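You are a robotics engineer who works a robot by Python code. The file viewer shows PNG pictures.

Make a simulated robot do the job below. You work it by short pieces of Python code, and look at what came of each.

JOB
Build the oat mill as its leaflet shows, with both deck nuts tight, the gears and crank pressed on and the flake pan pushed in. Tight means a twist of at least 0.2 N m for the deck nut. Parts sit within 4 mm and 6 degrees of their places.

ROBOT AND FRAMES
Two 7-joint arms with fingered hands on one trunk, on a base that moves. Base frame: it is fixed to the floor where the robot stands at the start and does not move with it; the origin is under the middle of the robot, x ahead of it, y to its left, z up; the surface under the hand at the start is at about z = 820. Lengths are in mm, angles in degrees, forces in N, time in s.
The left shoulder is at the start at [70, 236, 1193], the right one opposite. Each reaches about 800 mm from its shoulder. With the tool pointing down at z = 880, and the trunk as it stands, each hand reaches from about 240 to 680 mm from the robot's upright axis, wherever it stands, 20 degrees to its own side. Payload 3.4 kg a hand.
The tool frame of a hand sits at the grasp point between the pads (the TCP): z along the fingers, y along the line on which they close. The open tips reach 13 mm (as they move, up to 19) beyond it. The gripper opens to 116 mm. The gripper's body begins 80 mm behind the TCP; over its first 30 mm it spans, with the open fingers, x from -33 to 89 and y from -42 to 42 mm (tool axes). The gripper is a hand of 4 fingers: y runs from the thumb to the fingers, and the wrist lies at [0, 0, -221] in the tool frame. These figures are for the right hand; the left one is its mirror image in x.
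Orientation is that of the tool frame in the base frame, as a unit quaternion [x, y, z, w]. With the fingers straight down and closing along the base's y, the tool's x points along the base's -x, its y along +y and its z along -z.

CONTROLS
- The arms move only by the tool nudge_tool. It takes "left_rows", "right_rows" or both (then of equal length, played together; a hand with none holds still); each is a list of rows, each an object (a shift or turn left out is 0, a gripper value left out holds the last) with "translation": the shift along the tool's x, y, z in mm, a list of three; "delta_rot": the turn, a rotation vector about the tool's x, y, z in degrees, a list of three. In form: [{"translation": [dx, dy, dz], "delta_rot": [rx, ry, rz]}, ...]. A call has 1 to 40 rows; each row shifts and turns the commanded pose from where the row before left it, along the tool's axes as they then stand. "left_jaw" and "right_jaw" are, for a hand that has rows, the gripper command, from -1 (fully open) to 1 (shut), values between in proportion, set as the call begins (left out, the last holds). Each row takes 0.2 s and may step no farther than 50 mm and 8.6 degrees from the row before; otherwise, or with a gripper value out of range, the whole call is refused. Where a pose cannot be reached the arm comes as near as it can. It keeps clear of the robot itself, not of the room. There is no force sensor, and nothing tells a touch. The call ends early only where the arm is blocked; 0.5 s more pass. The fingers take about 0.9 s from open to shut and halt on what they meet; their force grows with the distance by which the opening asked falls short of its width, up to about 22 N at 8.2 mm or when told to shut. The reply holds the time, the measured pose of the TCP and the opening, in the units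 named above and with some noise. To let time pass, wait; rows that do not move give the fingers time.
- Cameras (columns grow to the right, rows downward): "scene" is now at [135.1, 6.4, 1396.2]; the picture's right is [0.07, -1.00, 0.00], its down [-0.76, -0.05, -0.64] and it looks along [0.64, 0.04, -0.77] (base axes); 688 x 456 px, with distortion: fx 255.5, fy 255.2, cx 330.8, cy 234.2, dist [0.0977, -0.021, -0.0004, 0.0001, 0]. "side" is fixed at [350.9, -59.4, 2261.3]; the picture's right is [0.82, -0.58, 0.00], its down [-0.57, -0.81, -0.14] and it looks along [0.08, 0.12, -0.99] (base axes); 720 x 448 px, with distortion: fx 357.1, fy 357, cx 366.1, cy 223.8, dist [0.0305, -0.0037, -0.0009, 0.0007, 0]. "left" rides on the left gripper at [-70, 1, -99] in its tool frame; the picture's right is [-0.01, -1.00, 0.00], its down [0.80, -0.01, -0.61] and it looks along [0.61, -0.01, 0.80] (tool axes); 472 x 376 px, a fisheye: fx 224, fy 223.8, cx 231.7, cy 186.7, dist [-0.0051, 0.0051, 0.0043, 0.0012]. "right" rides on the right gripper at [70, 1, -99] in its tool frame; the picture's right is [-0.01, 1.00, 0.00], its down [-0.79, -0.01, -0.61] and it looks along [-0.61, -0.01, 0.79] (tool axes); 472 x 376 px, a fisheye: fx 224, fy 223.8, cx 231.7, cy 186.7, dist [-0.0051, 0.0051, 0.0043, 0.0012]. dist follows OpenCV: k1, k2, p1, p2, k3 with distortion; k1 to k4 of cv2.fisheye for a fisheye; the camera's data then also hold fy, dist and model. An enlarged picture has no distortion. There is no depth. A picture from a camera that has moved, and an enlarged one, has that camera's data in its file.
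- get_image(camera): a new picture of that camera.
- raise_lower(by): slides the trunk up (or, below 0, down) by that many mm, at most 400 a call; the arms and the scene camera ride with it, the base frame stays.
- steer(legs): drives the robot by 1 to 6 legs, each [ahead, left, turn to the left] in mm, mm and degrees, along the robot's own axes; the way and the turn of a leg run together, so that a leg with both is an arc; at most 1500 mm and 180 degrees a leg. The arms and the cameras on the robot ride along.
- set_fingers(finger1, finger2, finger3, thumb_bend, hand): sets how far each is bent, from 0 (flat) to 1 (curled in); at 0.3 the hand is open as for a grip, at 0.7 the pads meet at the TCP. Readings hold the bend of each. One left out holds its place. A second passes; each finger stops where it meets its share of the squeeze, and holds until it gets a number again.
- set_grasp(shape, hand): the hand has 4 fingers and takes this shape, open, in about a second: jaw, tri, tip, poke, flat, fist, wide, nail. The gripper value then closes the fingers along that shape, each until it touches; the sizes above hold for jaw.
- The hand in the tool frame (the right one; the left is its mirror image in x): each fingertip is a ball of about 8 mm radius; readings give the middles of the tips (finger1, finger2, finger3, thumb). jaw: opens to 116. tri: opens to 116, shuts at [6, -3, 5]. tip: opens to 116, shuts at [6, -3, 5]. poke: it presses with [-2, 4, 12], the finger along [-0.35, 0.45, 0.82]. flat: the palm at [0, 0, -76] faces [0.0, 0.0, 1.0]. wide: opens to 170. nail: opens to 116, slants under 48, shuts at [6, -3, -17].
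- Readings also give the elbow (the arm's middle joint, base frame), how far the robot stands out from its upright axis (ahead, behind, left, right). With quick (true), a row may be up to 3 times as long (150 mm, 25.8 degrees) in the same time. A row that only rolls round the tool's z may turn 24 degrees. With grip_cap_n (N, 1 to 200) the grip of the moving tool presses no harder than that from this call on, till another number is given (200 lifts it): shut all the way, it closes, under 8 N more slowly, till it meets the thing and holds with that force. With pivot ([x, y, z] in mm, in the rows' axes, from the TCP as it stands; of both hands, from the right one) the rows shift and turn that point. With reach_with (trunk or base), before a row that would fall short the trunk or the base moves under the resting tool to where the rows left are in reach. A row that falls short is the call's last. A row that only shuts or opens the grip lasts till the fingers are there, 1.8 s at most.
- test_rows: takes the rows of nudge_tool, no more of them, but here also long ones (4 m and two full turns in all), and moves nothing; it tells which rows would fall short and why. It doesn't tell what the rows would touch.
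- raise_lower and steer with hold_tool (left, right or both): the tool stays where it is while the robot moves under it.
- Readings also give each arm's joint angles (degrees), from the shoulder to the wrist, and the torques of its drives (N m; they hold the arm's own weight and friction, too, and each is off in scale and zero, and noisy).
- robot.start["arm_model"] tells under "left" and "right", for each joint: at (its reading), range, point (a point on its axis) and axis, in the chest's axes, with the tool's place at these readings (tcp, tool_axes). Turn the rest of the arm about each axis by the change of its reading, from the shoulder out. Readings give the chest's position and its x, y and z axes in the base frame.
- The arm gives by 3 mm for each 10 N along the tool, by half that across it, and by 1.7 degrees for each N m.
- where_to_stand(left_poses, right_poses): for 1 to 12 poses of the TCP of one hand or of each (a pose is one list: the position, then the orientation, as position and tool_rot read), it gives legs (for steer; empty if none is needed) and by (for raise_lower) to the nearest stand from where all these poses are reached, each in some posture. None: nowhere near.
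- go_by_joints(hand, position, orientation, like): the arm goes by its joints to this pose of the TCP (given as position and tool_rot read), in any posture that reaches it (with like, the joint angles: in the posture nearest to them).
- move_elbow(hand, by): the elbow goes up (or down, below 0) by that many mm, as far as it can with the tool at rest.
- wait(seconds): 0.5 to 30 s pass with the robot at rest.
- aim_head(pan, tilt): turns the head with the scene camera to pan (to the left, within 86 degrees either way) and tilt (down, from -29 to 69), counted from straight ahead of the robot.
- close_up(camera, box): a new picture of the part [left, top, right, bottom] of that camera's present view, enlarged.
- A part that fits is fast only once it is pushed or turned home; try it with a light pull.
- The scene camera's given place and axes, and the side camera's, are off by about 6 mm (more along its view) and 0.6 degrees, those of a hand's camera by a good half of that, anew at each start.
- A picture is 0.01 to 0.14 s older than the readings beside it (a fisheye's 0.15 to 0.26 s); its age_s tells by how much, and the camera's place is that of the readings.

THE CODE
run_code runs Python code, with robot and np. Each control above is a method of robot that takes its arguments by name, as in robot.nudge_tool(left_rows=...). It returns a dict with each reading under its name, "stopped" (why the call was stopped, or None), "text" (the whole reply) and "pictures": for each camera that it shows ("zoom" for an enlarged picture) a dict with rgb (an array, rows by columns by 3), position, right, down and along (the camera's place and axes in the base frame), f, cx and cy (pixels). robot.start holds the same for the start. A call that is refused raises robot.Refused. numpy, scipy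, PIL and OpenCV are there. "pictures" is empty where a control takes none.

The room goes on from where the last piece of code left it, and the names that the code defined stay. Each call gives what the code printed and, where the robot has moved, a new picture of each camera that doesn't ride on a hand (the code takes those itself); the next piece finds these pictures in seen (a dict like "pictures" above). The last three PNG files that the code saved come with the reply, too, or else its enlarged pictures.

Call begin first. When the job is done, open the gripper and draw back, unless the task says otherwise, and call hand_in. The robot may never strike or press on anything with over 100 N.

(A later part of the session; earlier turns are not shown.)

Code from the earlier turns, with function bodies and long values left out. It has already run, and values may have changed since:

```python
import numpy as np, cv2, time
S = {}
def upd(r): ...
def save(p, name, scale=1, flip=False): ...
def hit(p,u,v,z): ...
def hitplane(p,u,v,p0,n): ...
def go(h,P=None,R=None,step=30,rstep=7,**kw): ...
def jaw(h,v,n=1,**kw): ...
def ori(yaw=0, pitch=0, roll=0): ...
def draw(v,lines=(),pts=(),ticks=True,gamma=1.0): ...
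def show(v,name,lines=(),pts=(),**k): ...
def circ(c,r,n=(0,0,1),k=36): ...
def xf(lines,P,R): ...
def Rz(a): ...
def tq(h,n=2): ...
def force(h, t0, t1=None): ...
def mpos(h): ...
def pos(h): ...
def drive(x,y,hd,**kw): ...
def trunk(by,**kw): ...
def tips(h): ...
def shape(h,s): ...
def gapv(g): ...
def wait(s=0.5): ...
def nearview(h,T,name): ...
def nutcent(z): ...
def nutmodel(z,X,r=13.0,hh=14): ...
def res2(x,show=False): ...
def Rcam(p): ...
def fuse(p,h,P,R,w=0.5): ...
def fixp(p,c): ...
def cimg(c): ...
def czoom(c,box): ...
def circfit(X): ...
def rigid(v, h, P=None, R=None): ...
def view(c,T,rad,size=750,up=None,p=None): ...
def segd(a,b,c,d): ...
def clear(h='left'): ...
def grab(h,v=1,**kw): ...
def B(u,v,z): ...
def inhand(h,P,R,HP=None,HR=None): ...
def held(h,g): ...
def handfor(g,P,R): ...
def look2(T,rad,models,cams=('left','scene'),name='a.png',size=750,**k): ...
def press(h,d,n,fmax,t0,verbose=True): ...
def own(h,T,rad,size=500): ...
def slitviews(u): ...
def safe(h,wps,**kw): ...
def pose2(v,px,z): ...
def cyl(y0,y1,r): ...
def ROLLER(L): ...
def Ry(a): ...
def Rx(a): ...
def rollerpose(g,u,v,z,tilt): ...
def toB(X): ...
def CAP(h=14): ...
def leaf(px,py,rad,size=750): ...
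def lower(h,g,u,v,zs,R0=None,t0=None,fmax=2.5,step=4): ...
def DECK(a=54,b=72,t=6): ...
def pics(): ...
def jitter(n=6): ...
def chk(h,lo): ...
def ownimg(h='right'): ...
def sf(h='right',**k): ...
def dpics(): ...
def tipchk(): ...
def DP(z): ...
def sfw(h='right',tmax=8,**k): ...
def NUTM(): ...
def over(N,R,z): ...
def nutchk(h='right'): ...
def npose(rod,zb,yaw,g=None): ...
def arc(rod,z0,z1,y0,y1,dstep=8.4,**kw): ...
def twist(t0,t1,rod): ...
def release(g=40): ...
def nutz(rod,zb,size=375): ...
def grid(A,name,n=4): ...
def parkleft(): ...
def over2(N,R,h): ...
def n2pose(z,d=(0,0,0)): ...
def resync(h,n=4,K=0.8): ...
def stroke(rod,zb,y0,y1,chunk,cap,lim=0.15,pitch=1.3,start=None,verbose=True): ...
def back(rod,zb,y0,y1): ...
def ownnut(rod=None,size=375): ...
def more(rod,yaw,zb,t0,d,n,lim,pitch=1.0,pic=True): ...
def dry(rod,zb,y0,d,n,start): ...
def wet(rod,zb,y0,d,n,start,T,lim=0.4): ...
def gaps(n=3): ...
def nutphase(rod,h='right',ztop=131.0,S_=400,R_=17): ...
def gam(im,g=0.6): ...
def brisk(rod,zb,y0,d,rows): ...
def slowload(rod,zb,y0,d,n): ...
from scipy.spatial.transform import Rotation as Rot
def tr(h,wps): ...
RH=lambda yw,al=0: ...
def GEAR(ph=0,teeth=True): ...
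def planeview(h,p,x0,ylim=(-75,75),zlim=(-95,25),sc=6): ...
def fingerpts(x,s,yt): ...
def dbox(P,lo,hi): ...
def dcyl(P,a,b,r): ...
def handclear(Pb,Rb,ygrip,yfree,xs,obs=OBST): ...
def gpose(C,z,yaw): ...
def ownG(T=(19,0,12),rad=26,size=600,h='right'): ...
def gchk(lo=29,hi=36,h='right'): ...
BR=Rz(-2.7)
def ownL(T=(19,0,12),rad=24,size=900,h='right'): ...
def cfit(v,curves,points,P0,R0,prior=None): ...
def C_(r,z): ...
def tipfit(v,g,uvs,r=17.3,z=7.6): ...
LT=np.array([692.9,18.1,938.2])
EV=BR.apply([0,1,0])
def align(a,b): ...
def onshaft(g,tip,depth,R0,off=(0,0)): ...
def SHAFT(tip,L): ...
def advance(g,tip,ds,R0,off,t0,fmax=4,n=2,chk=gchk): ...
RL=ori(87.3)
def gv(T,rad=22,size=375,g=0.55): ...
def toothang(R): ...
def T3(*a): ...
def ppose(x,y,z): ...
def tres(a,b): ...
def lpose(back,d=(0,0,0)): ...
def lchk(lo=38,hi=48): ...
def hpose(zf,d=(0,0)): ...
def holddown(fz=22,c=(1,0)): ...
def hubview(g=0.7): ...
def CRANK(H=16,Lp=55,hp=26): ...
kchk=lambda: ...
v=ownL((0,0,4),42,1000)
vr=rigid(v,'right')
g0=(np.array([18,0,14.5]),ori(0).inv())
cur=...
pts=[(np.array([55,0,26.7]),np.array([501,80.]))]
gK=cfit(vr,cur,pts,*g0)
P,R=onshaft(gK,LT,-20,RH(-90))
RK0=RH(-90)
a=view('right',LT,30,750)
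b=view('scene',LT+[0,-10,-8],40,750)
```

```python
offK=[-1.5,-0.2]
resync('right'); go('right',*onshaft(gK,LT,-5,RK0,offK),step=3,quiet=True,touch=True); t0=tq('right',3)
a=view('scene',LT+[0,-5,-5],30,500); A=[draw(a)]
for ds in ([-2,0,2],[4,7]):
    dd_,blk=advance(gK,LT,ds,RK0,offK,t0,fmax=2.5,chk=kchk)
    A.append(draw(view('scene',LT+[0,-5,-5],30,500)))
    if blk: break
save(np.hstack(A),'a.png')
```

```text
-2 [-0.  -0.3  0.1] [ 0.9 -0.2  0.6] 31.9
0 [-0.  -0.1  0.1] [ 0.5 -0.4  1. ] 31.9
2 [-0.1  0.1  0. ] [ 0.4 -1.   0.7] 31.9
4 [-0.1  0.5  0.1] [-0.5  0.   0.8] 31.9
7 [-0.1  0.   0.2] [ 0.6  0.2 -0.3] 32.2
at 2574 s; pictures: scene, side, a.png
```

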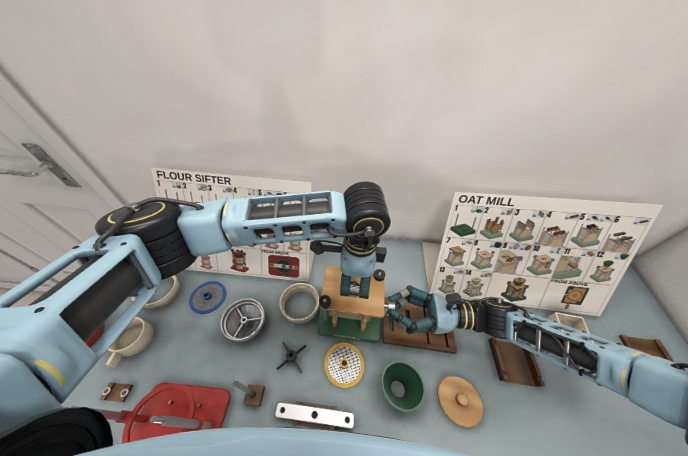

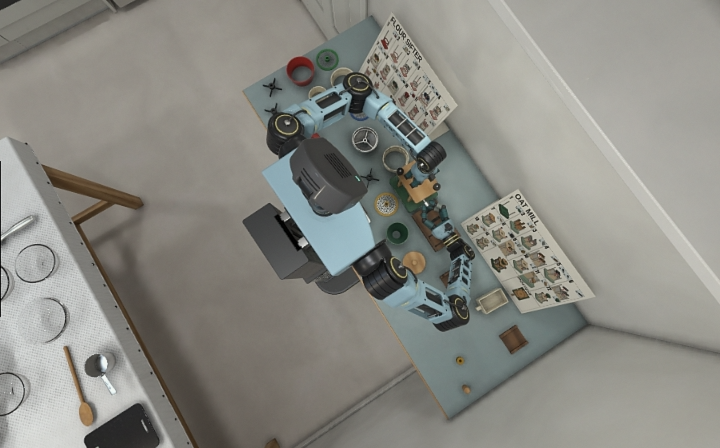

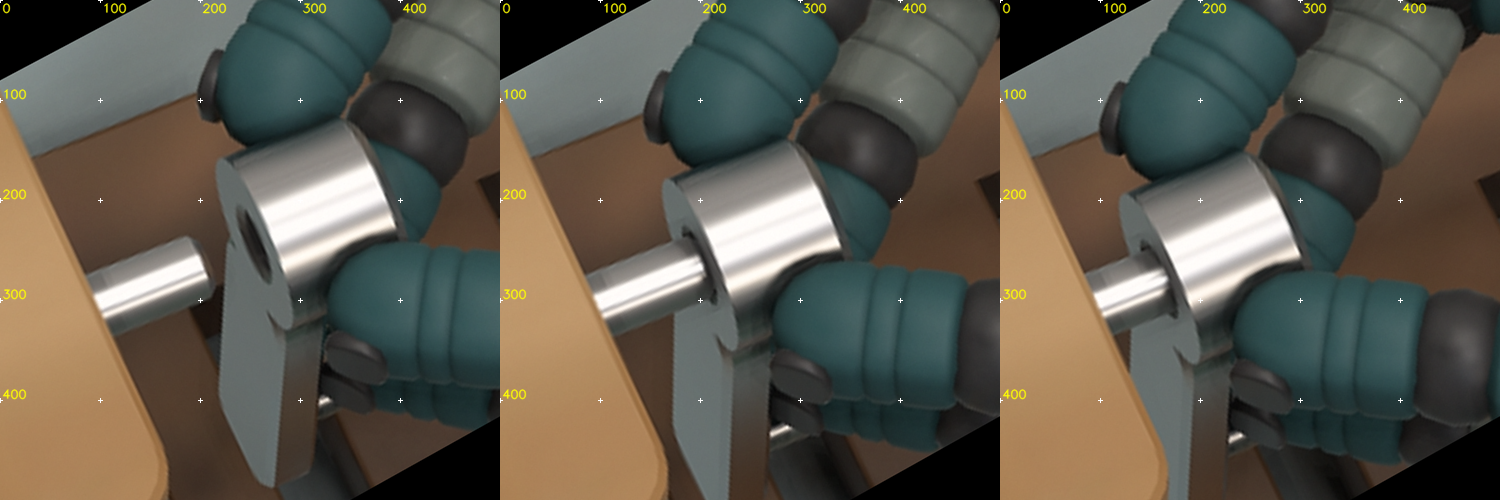

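```python
tL=holddown(20)
A=[]
for d in (9,11,13,15,17,19,21,23):
    dd_,blk=advance(gK,LT,[d],RK0,offK,t0,fmax=12,chk=lambda:gchk(20,40))
    A.append(gv(LT+EV*12,25,375,0.8))
    if blk: break
save(np.hstack(A[:4]),'a.png')
if len(A)>4: save(np.hstack(A[4:]),'b.png')
show(view('scene',LT+[0,0,-10],45,750),'c.png',[])
```

```text
left 121 [  0.9  -1.6 -22.3]
Traceback (most recent call last):
  File "code280", line 4, in <module>
    dd_,blk=advance(gK,LT,[d],RK0,offK,t0,fmax=12,chk=lambda:gchk(20,40))
            ~~~~~~~^^^^^^^^^^^^^^^^^^^^^^^^^^^^^^^^^^^^^^^^^^^^^^^^^^^^^^
  File "code223", line 5, in advance
    print(d,Fb,BR.inv().apply(mpos('right')-pos('right')),chk() if chk else '')
                                                          ~~~^^
  File "code280", line 4, in <lambda>
    dd_,blk=advance(gK,LT,[d],RK0,offK,t0,fmax=12,chk=lambda:gchk(20,40))
                                                             ~~~~^^^^^^^
  File "code218", line 7, in gchk
    if not lo<d<hi: raise Stop('part lost? %s'%t)
                    ^^^^^^^^^^^^^^^^^^^^^^^^^^^^^
Stop: part lost? [[ 19.3   1.5  -1.1]
 [-18.3   9.    6.7]
 [-18.8   1.9   0. ]
 [ 17.5  -3.2   3.2]]
at 2585 s; pictures: scene, side
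```

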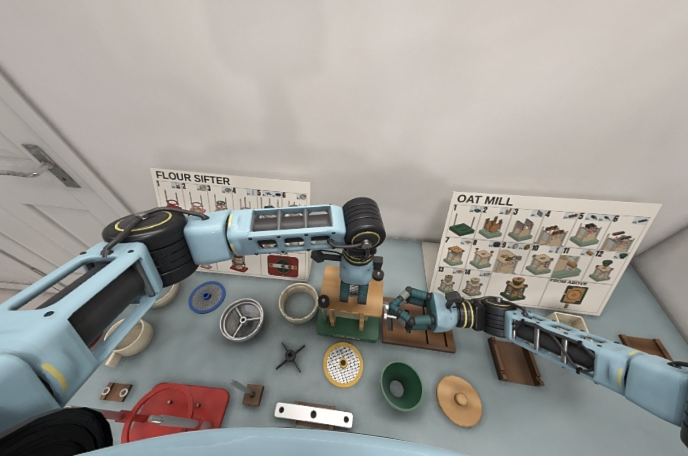

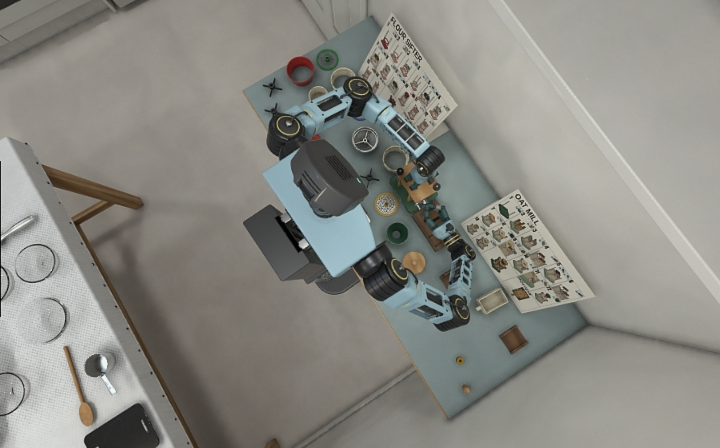

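```python
print(BR.inv().apply(force('right',t0,tq('right',2))[0]),BR.inv().apply(mpos('right')-pos('right')),S['right_fingertips'])
show([view('scene',LT+[0,0,-15],45,750),view('right',LT+[0,0,-15],50,750)],'a.png',[])
```

```text
[-9.4 16.9 -4.3] [ 2.7 -3.6  0.2] [[19.3, 1.5, -1.1], [-19.1, 8.3, 7.2], [-18.8, 1.9, 0.0], [18.1, -4.9, 3.2]]
at 2590 s; pictures: scene, side, a.png
```

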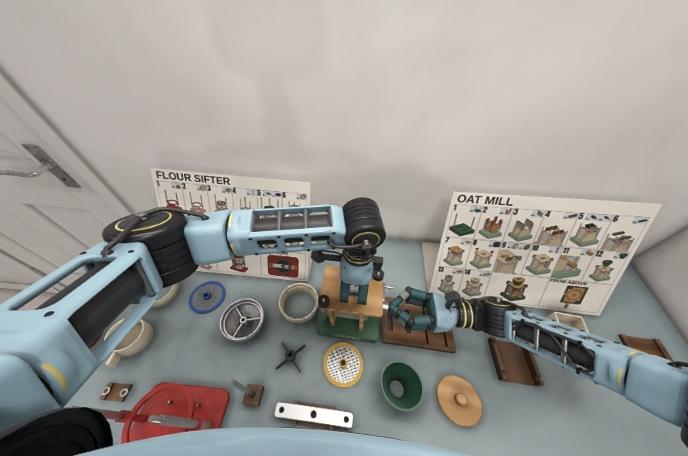

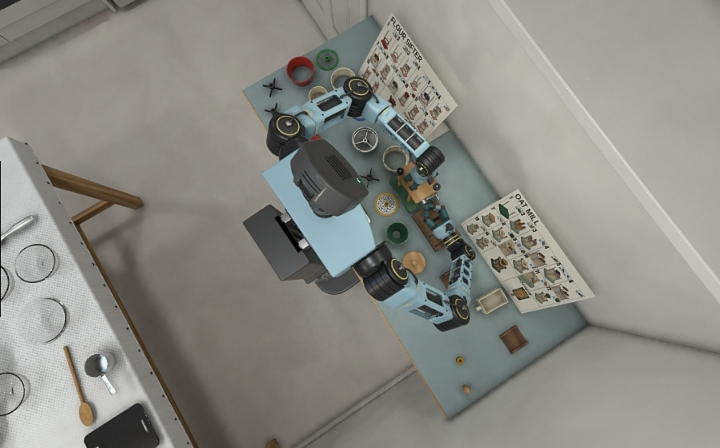

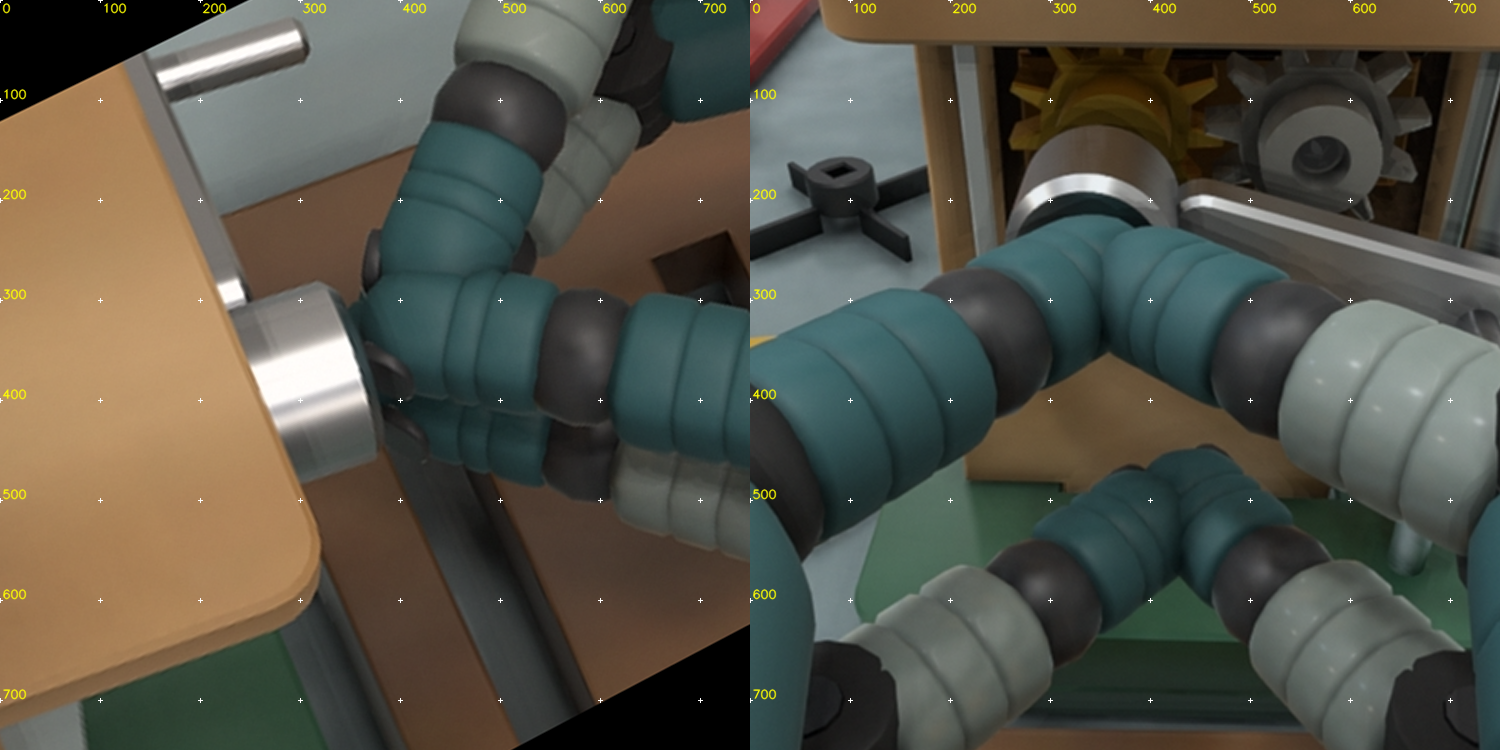

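```python
P=pos('right')
go('right',P-EV*6+BR.apply([1.5,0,0]),None,step=2,quiet=True,touch=True); print(BR.inv().apply(force('right',t0,tq('right',2))[0]),S['right_fingertips'])
a=view('right',LT+[10,0,-15],55,600)
go('right',P-EV*50+BR.apply([1.5,0,0]),None,step=8,quiet=True,touch=True)
jaw('right',gapv(80),n=3,quiet=True,grip_cap_n=200); wait(2.0)
b=view('right',LT+[10,0,-15],55,600)
show([a,b],'a.png',[]); show(view('scene',LT+[0,0,-15],55,750),'b.png',[])
```

```text
[-5.5  9.2 -2.2] [[18.3, 1.5, 0.1], [-19.5, 8.4, 6.4], [-18.8, 1.9, 0.0], [18.0, -6.2, 3.9]]
at 2601 s; pictures: scene, side, a.png, b.png
```

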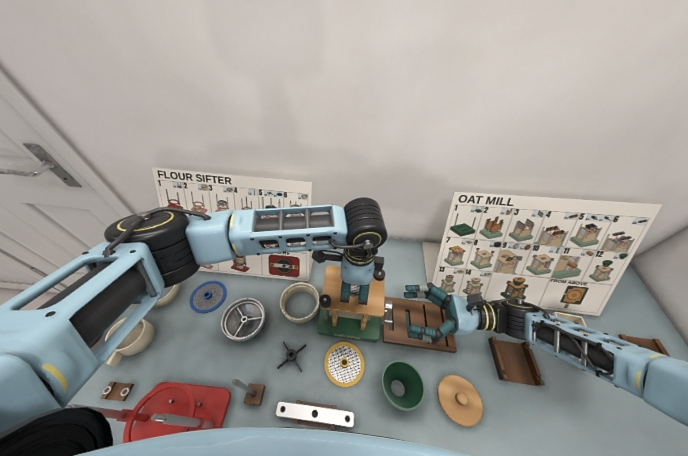

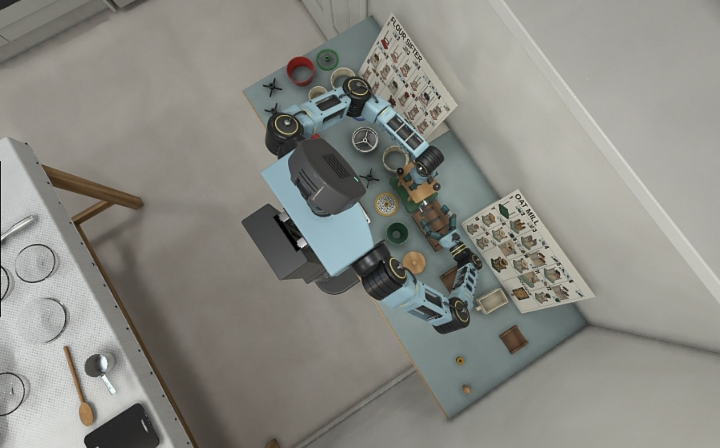

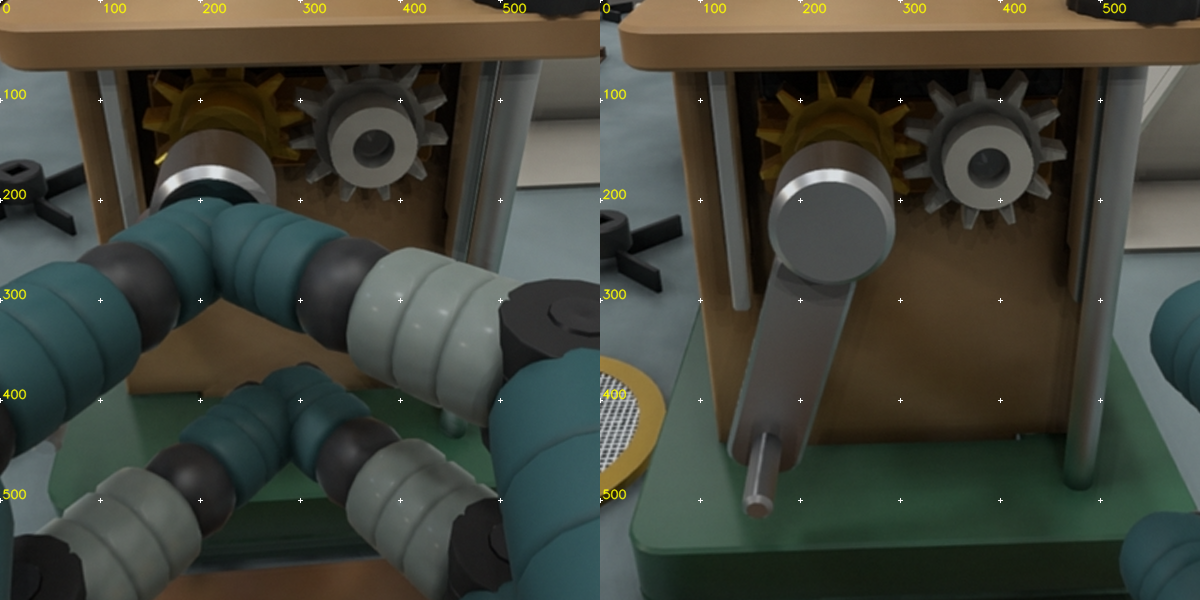

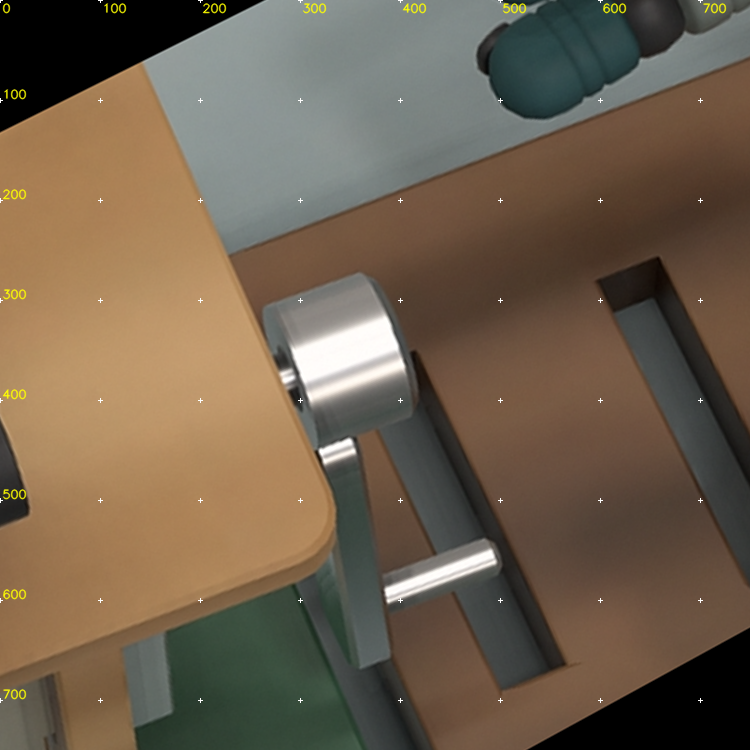

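```python
KA=view('right',LT+[0,10,-15],50,900)
safe('right',[(B(-75,-150,75),Rz(-35)*RH(-80,5))],step=15,quiet=True); wait(0.5); print(S['right_joint angles'],S['right_elbow'])
KB=view('right',LT+[0,10,-15],50,900); show(KA,'a.png',[]); show(KB,'b.png',[])
```

```text
[-5.7, 68.9, -63.6, 102.7, 34.6, 45.5, 77.7] [385.8, -341.7, 1195.7]
at 2604 s; pictures: scene, side, a.png, b.png
```

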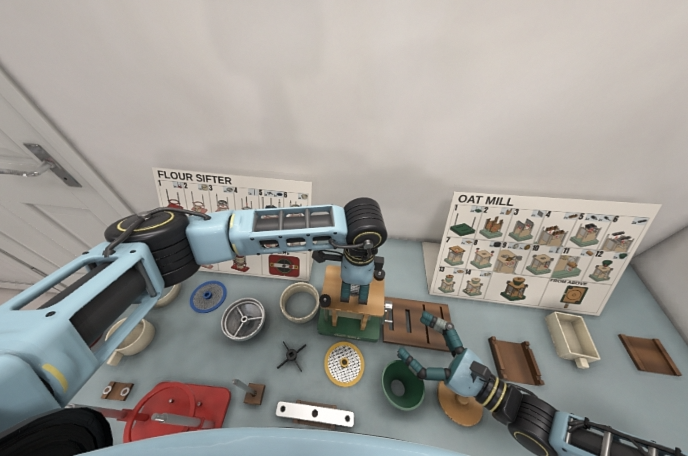

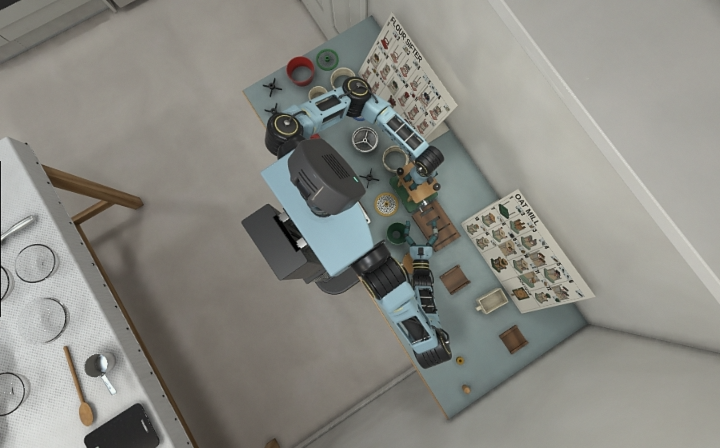

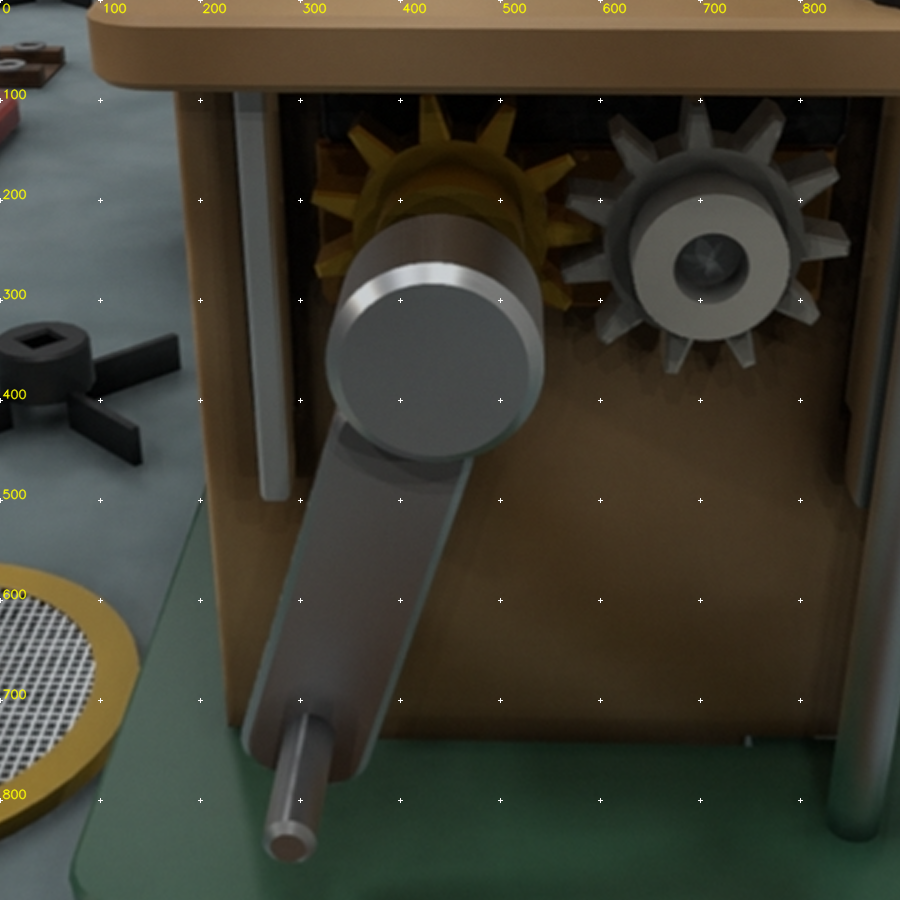

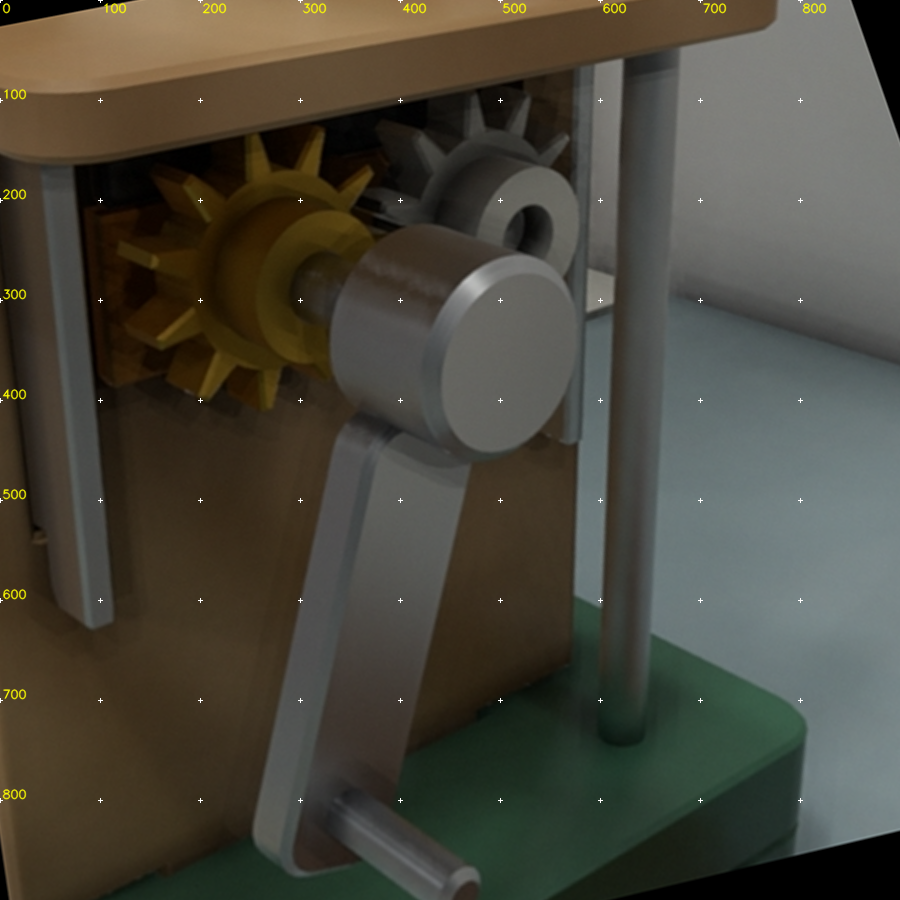

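```python
cap=T3((KA,434,371),(KB,508,362)); wh=T3((KA,711,267),(KB,528,232)); pin=T3((KA,288,847),(KB,466,893)); 
print('cap',toB(cap),'white hub',toB(wh),'pin',toB(pin))
yh=hitplane(KB,319,287,cap,BR.apply([1,0,0])); print('yellow hub end',toB(yh))
d=toB(pin)-toB(cap); print('angle',np.degrees(np.arctan2(-d[0],-d[2])),np.hypot(d[0],d[2]))
for nm,a,b in [('rodfoot',(853,822),(622,733)),('tab',(275,499),(101,626))]: print(nm,toB(T3((KA,*a),(KB,*b))))
```

```text
cap [-17.  -93.1  87.3] white hub [ 14.8 -64.5  88. ] pin [ -33.2 -104.1   34.5]
yellow hub end [-17.  -62.2  87.5]
angle 17.033953885724273 55.19415681212097
rodfoot [ 43.3 -59.2  -0.9]
tab [-40.6 -46.9  46.1]
at 2604 s; pictures: none, as the robot has not moved
```

```python
def kpose(dv,du=0,dz=0): R=RH(-90); return B(-16.6+du,-85+dv,87.6+dz)-R.apply([19,0,5]),R
safe('right',[(B(-30,-160,70),RH(-88)),kpose(-45)],step=15,quiet=True); jaw('right',gapv(46),n=2,quiet=True); resync('right')
go('right',*kpose(0),step=6,quiet=True,touch=True); t0=tq('right',2); a=gv(B(-16,-85,70),45,500,0.8)
jaw('right',gapv(30),n=3,quiet=True,touch=True,grip_cap_n=8); b=gv(B(-16,-85,70),45,500,0.8)
grab('right',grip_cap_n=8); c=gv(B(-16,-85,70),45,500,0.8); save(np.hstack([a,b,c]),'a.png')
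print(BR.inv().apply(force('right',t0,tq('right',2))[0]))
```

```text
gap 10.8 [[19.1, 6.1, -0.2], [-18.8, 3.4, 1.9], [-19.5, -9.2, 2.8], [18.8, -2.1, -1.3]] meas-p [ 3.8 -6.6 -2.1]
[-10.1  12.1  -0.1]
at 2618 s; pictures: scene, side, a.png
```

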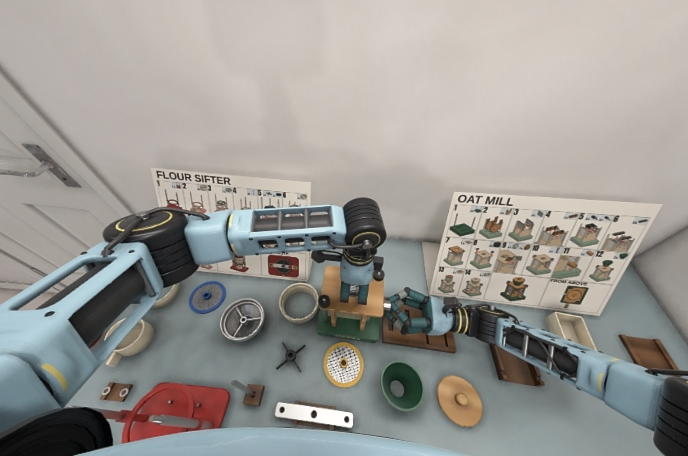

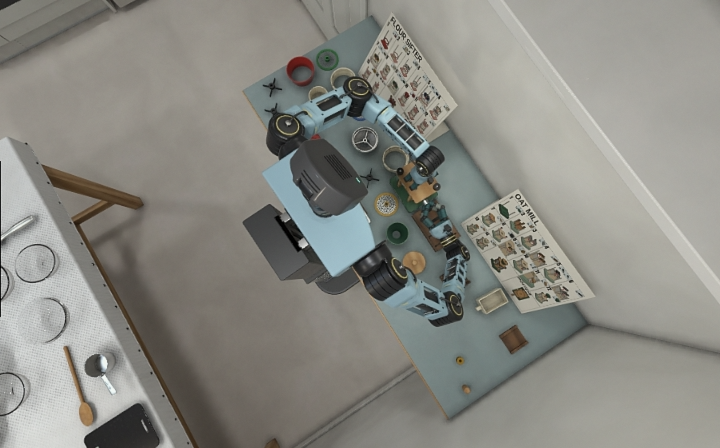

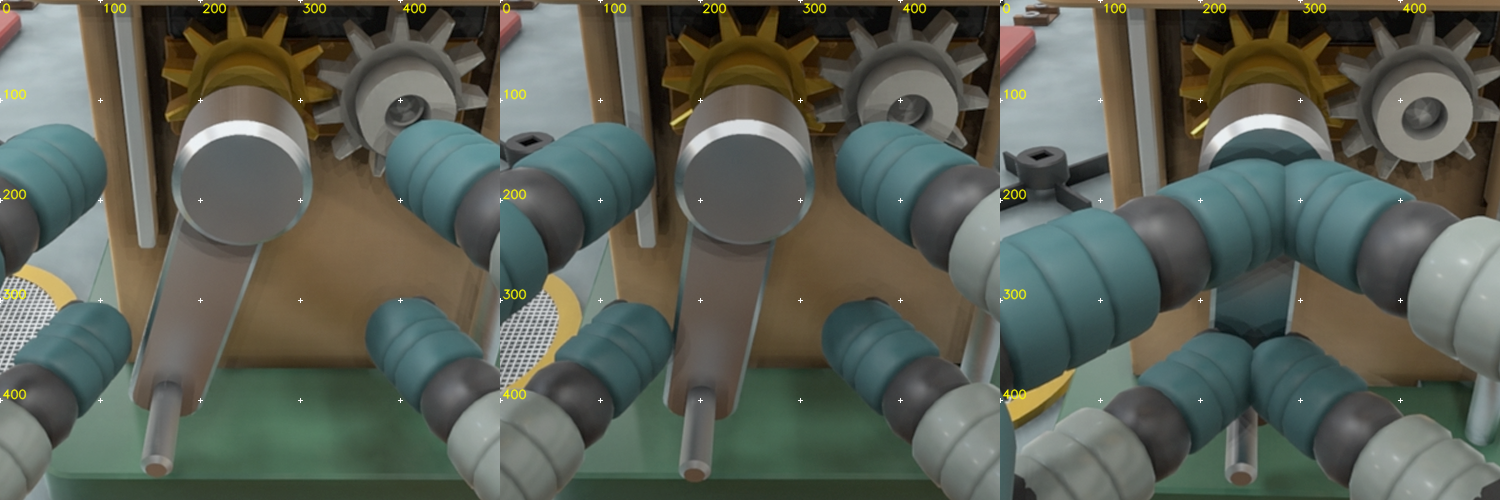

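```python
go('right',*kpose(-10,2),step=3,quiet=True,touch=True); print(BR.inv().apply(force('right',t0,tq('right',1))[0]))
go('right',*kpose(-22,1),step=3,quiet=True,touch=True); print(BR.inv().apply(force('right',t0,tq('right',1))[0]))
jaw('right',gapv(60),n=3,quiet=True,touch=True,grip_cap_n=200)
go('right',*kpose(-60),step=8,quiet=True,touch=True); wait(1.0)
go('left',B(1,0,190),RL,step=8,quiet=True,touch=True)
KA=view('right',LT+[0,10,-15],55,900); show(KA,'a.png',[])
show(view('scene',B(0,-20,100),120,900),'b.png',[[np.array([B(42,-60.8,117),B(42,-60.8,134.5)]),np.array([B(-41,59.8,117),B(-41,59.8,134.5)])]])
```

```text
[-9.9  0.3  0.6]
[-11.8 -11.3   1.4]
at 2631 s; pictures: scene, side, a.png, b.png
```

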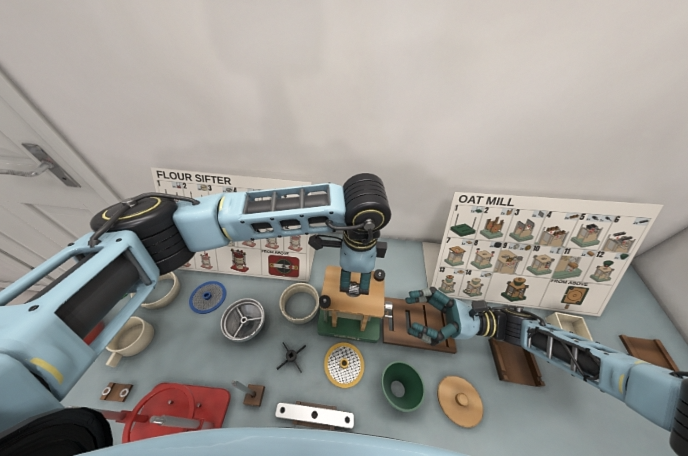

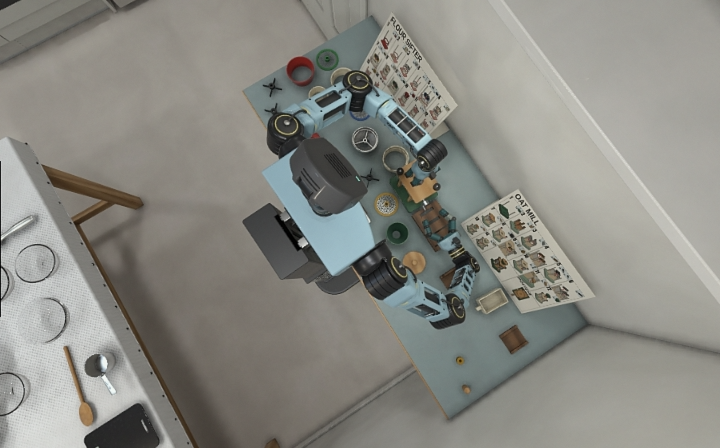

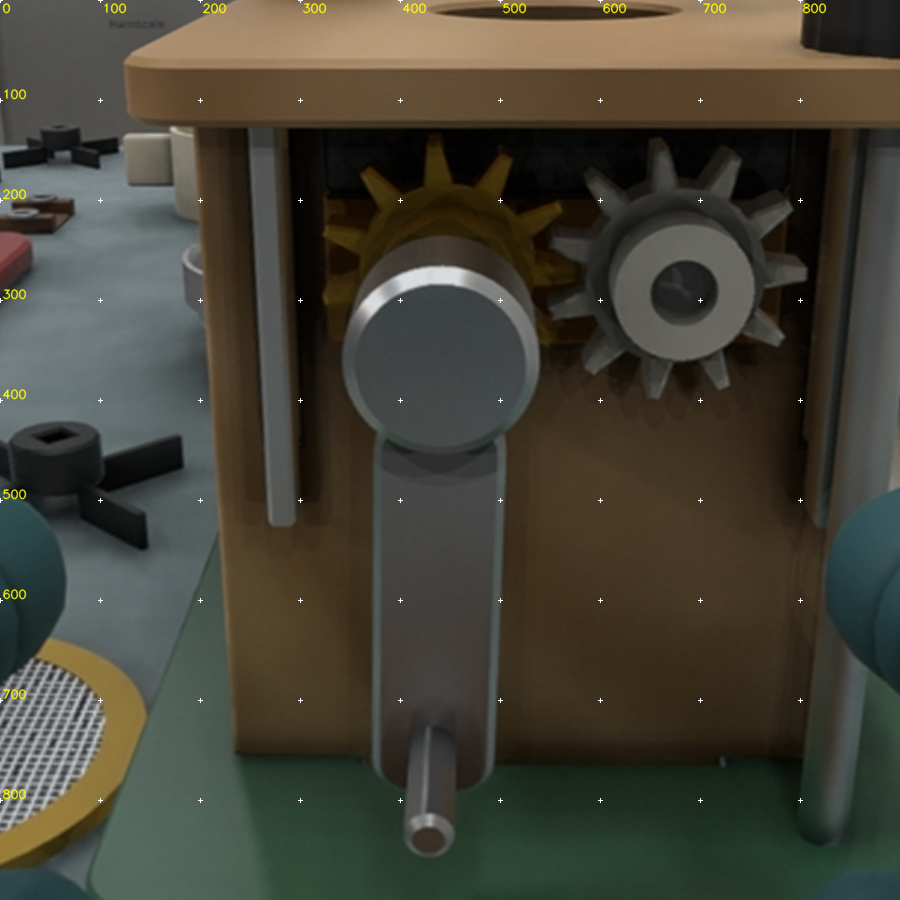

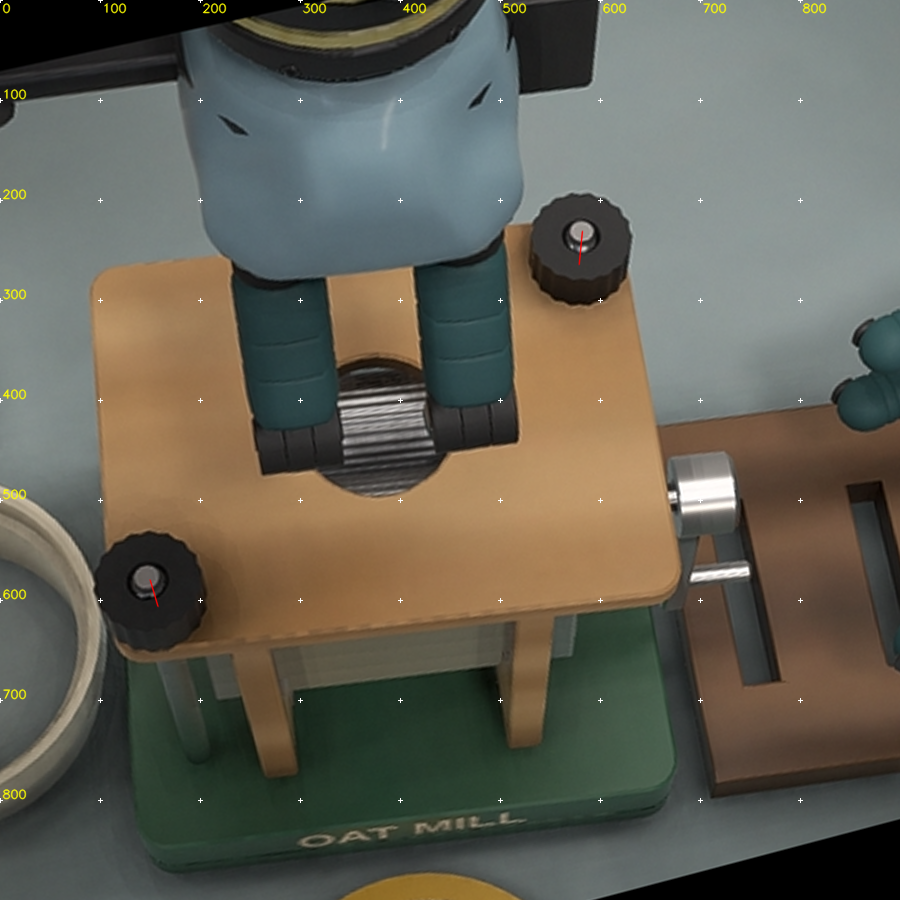

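```python
safe('left',[([700,200,1120],ori(88,10)),([660,290,1190],ori(89,15))],quiet=True)
safe('right',[(B(0,-190,110),RH(-45)),([680,-160,990],BR*Rx(60)*ori(-10)),([660,-260,1020],ori(15,0))],quiet=True)
drive(120,90,0); upd(robot.aim_head(pan=-50,tilt=50))
HP=np.array([421,-625,838.])
w=[([450,-420,990],ori(0,-10)),([420,-520,930],ori(-35,-25))]
print(tr('right',w)); safe('right',w,quiet=True); wait(0.5); print(S['right_joint angles'],S['right_elbow'],S['stands out'])
H0=view('scene',HP,110,750); H1=view('right',HP,70,750); show([H0,H1],'a.png',[])
```

```text
LARGE OFFSET left p=[ 660.  290. 1190.] meas-p=[ -0.6   1.4 -10. ] ypr=[89. 15. -0.] dR=[-0.3  0.2  0.2] gap=40.2 j=[70, 62, -53, 133, -78, 96, 70] elbow=[532, 607, 1286]
robot [118.8  89.    0. ] None out [404.0, 263.0, 534.0, 576.0]
right p=[ 461.  -311.4 1018.9] meas-p=[0. 0. 0.] ypr=[14.9 -0.1  0.1] dR=[0. 0. 0.] gap=59.9 j=[35, 98, -54, 123, -94, 71, 103] elbow=[195, -421, 1342]
left p=[ 460.   238.5 1181.4] meas-p=[0. 0. 0.] ypr=[89.2 15.  -0.2] dR=[0. 0. 0.] gap=40.2 j=[70, 61, -53, 133, -78, 96, 70] elbow=[337, 554, 1283]
every row is in reach
[32.0, 108.2, -84.7, 104.0, -120.8, 18.6, 152.2] [162.5, -412.5, 1370.0] [406.0, 263.0, 534.0, 669.0]
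at 2648 s; pictures: scene, side, a.png
```

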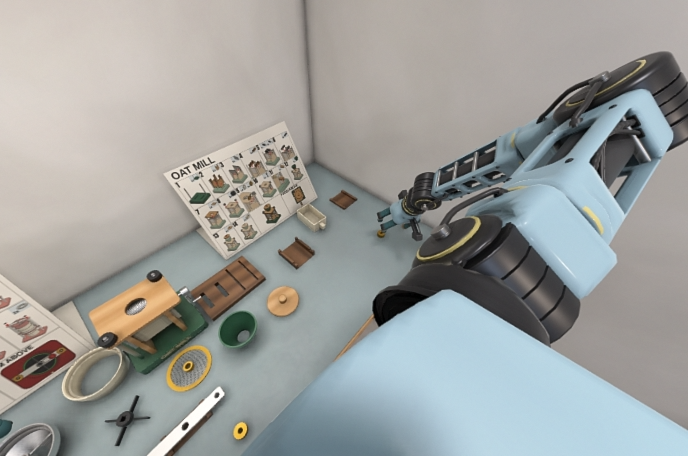

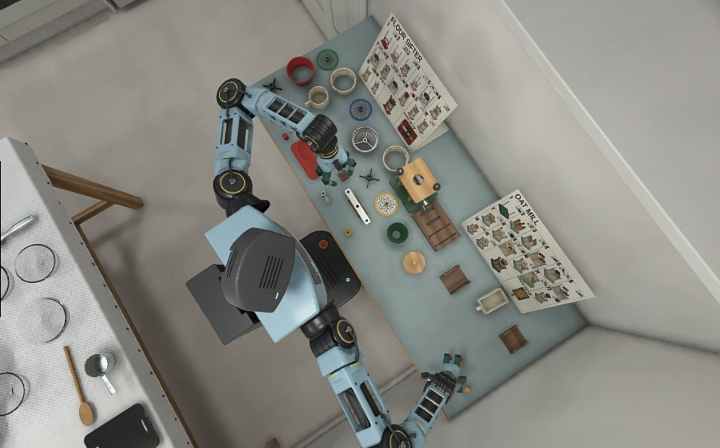

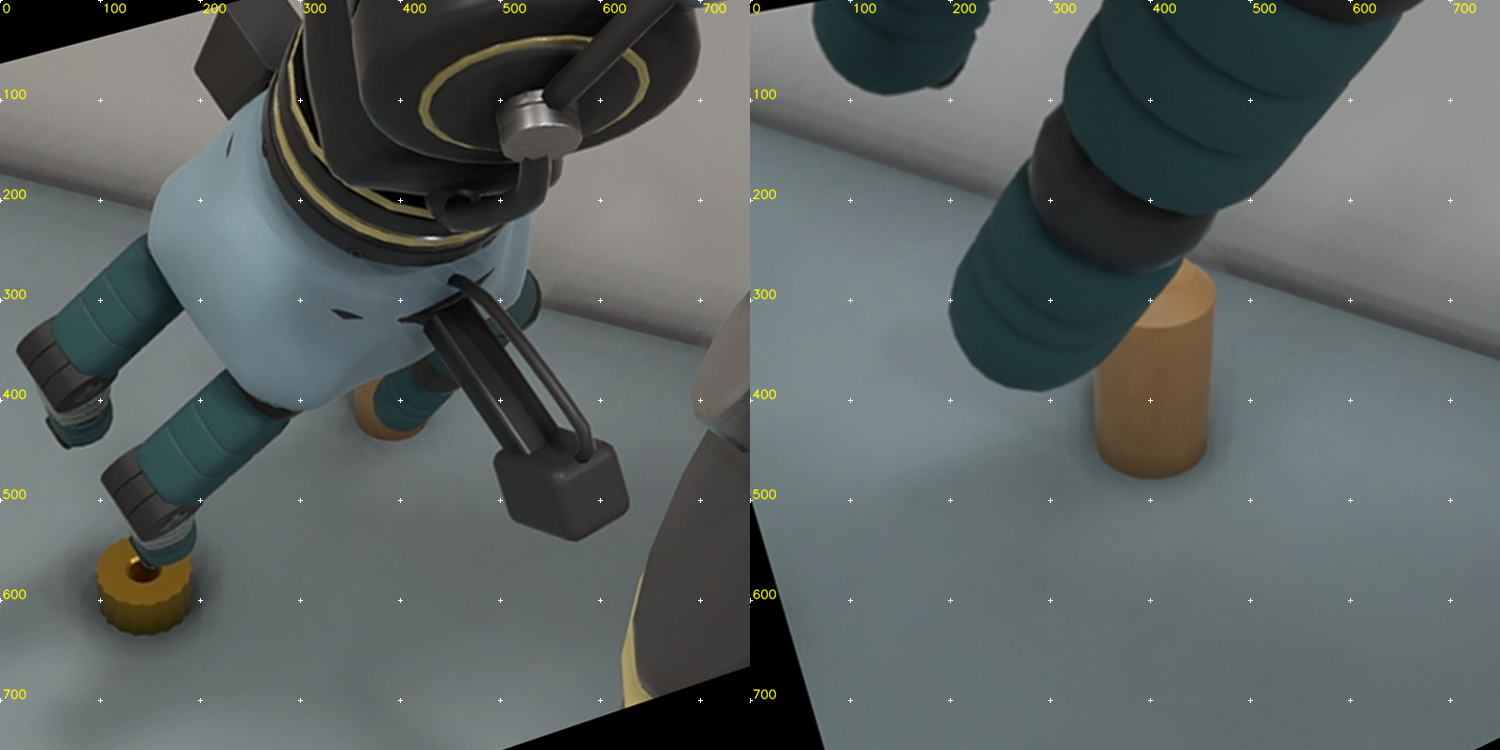

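```python
print('wall',hit(H1,0,116,820),hit(H1,749,358,820),hit(H0,0,182,820),hit(H0,690,340,820)); hb=hit(H1,401,440,820); print(hb)
w=[([400,-545,900],ori(-55,-30))]
print(tr('right',w)); safe('right',w,step=15,quiet=True); wait(0.5); print(S['right_joint angles'],S['right_elbow'],S['stands out'])
H2=view('right',hb+[0,0,18],35,750)
w=[([420,-540,990],ori(-20,-10)),([400,-590,960],ori(-30,-10))]
print(tr('right',w)); safe('right',w,step=15,quiet=True); wait(0.5); print(S['right_joint angles'],S['right_elbow'],S['stands out'])
H3=view('right',hb+[0,0,18],35,750); show([H2,H3],'a.png',[])
```

```text
wall [ 576.8 -698.1  820. ] [ 363.3 -686.4  820. ] [ 566.8 -689.6  820. ] [ 339.4 -685.1  820. ]
[ 417.3 -629.   820. ]
every row is in reach
[91.6, 111.0, -133.7, 102.1, -142.3, 36.4, 171.2] [109.7, -410.6, 1294.6] [406.0, 263.0, 534.0, 685.0]
every row is in reach
[81.0, 106.1, -110.0, 81.0, -83.2, 52.2, 93.2] [140.3, -418.3, 1313.0] [406.0, 263.0, 534.0, 745.0]
at 2654 s; pictures: scene, side, a.png
```

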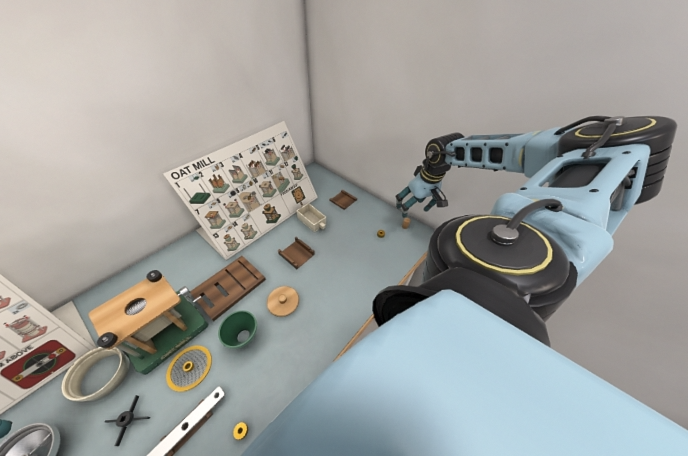

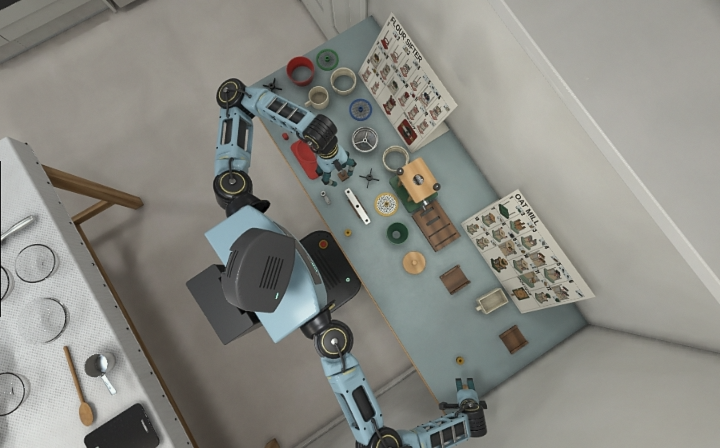

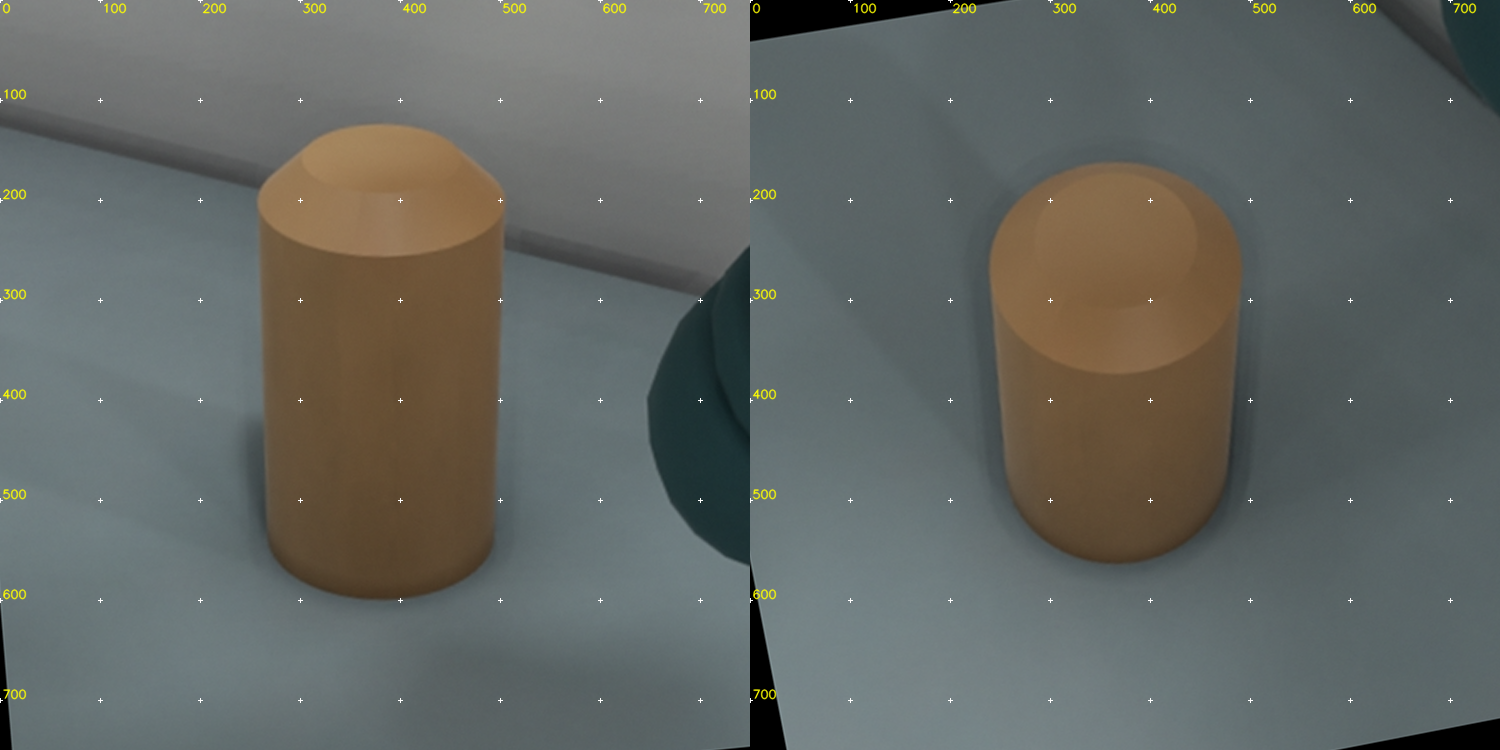

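```python
Ht=T3((H2,381,158),(H3,365,240)); print(Ht)
HPw=np.array([Ht[0],Ht[1],820.])
def HANDLE(L=40): return [circ([0,0,0],11),circ([0,0,L-4],11),circ([0,0,L],7)]
show([H2,H3],'a.png',[xf(HANDLE(),HPw,Rot.identity())])
def hdl(yw,pt,zg,back=0):
    R=ori(yw,pt); return HPw+[0,0,zg]-R.apply([19,0,5+back]),R
for yw in(-45,-55,-65):
    P,R=hdl(yw,-33,21); F=np.vstack([fingerpts(x,s,26) for x in(19,-19) for s in(1,-1)]); W=P+R.apply(F[:,:3])
    print(yw,'wall',(W[:,1]-F[:,3]-(-686.4-0.055*(W[:,0]-363))).min().round(1),'table',(W[:,2]-F[:,3]-820).min().round(1),'cam',P+R.apply([90,0,-85]),tr('right',[hdl(yw,-33,21,70),(P,R)]))
```

```text
[ 417.  -628.3  861. ]
-45 wall 9.3 table 11.4 cam [ 340.3 -551.5  877.8] every row is in reach
-55 wall 10.7 table 11.4 cam [ 354.8 -539.4  877.8] every row is in reach
-65 wall 11.4 table 11.4 cam [ 371.2 -529.9  877.8] every row is in reach
at 2654 s; pictures: scene, side, a.png
```

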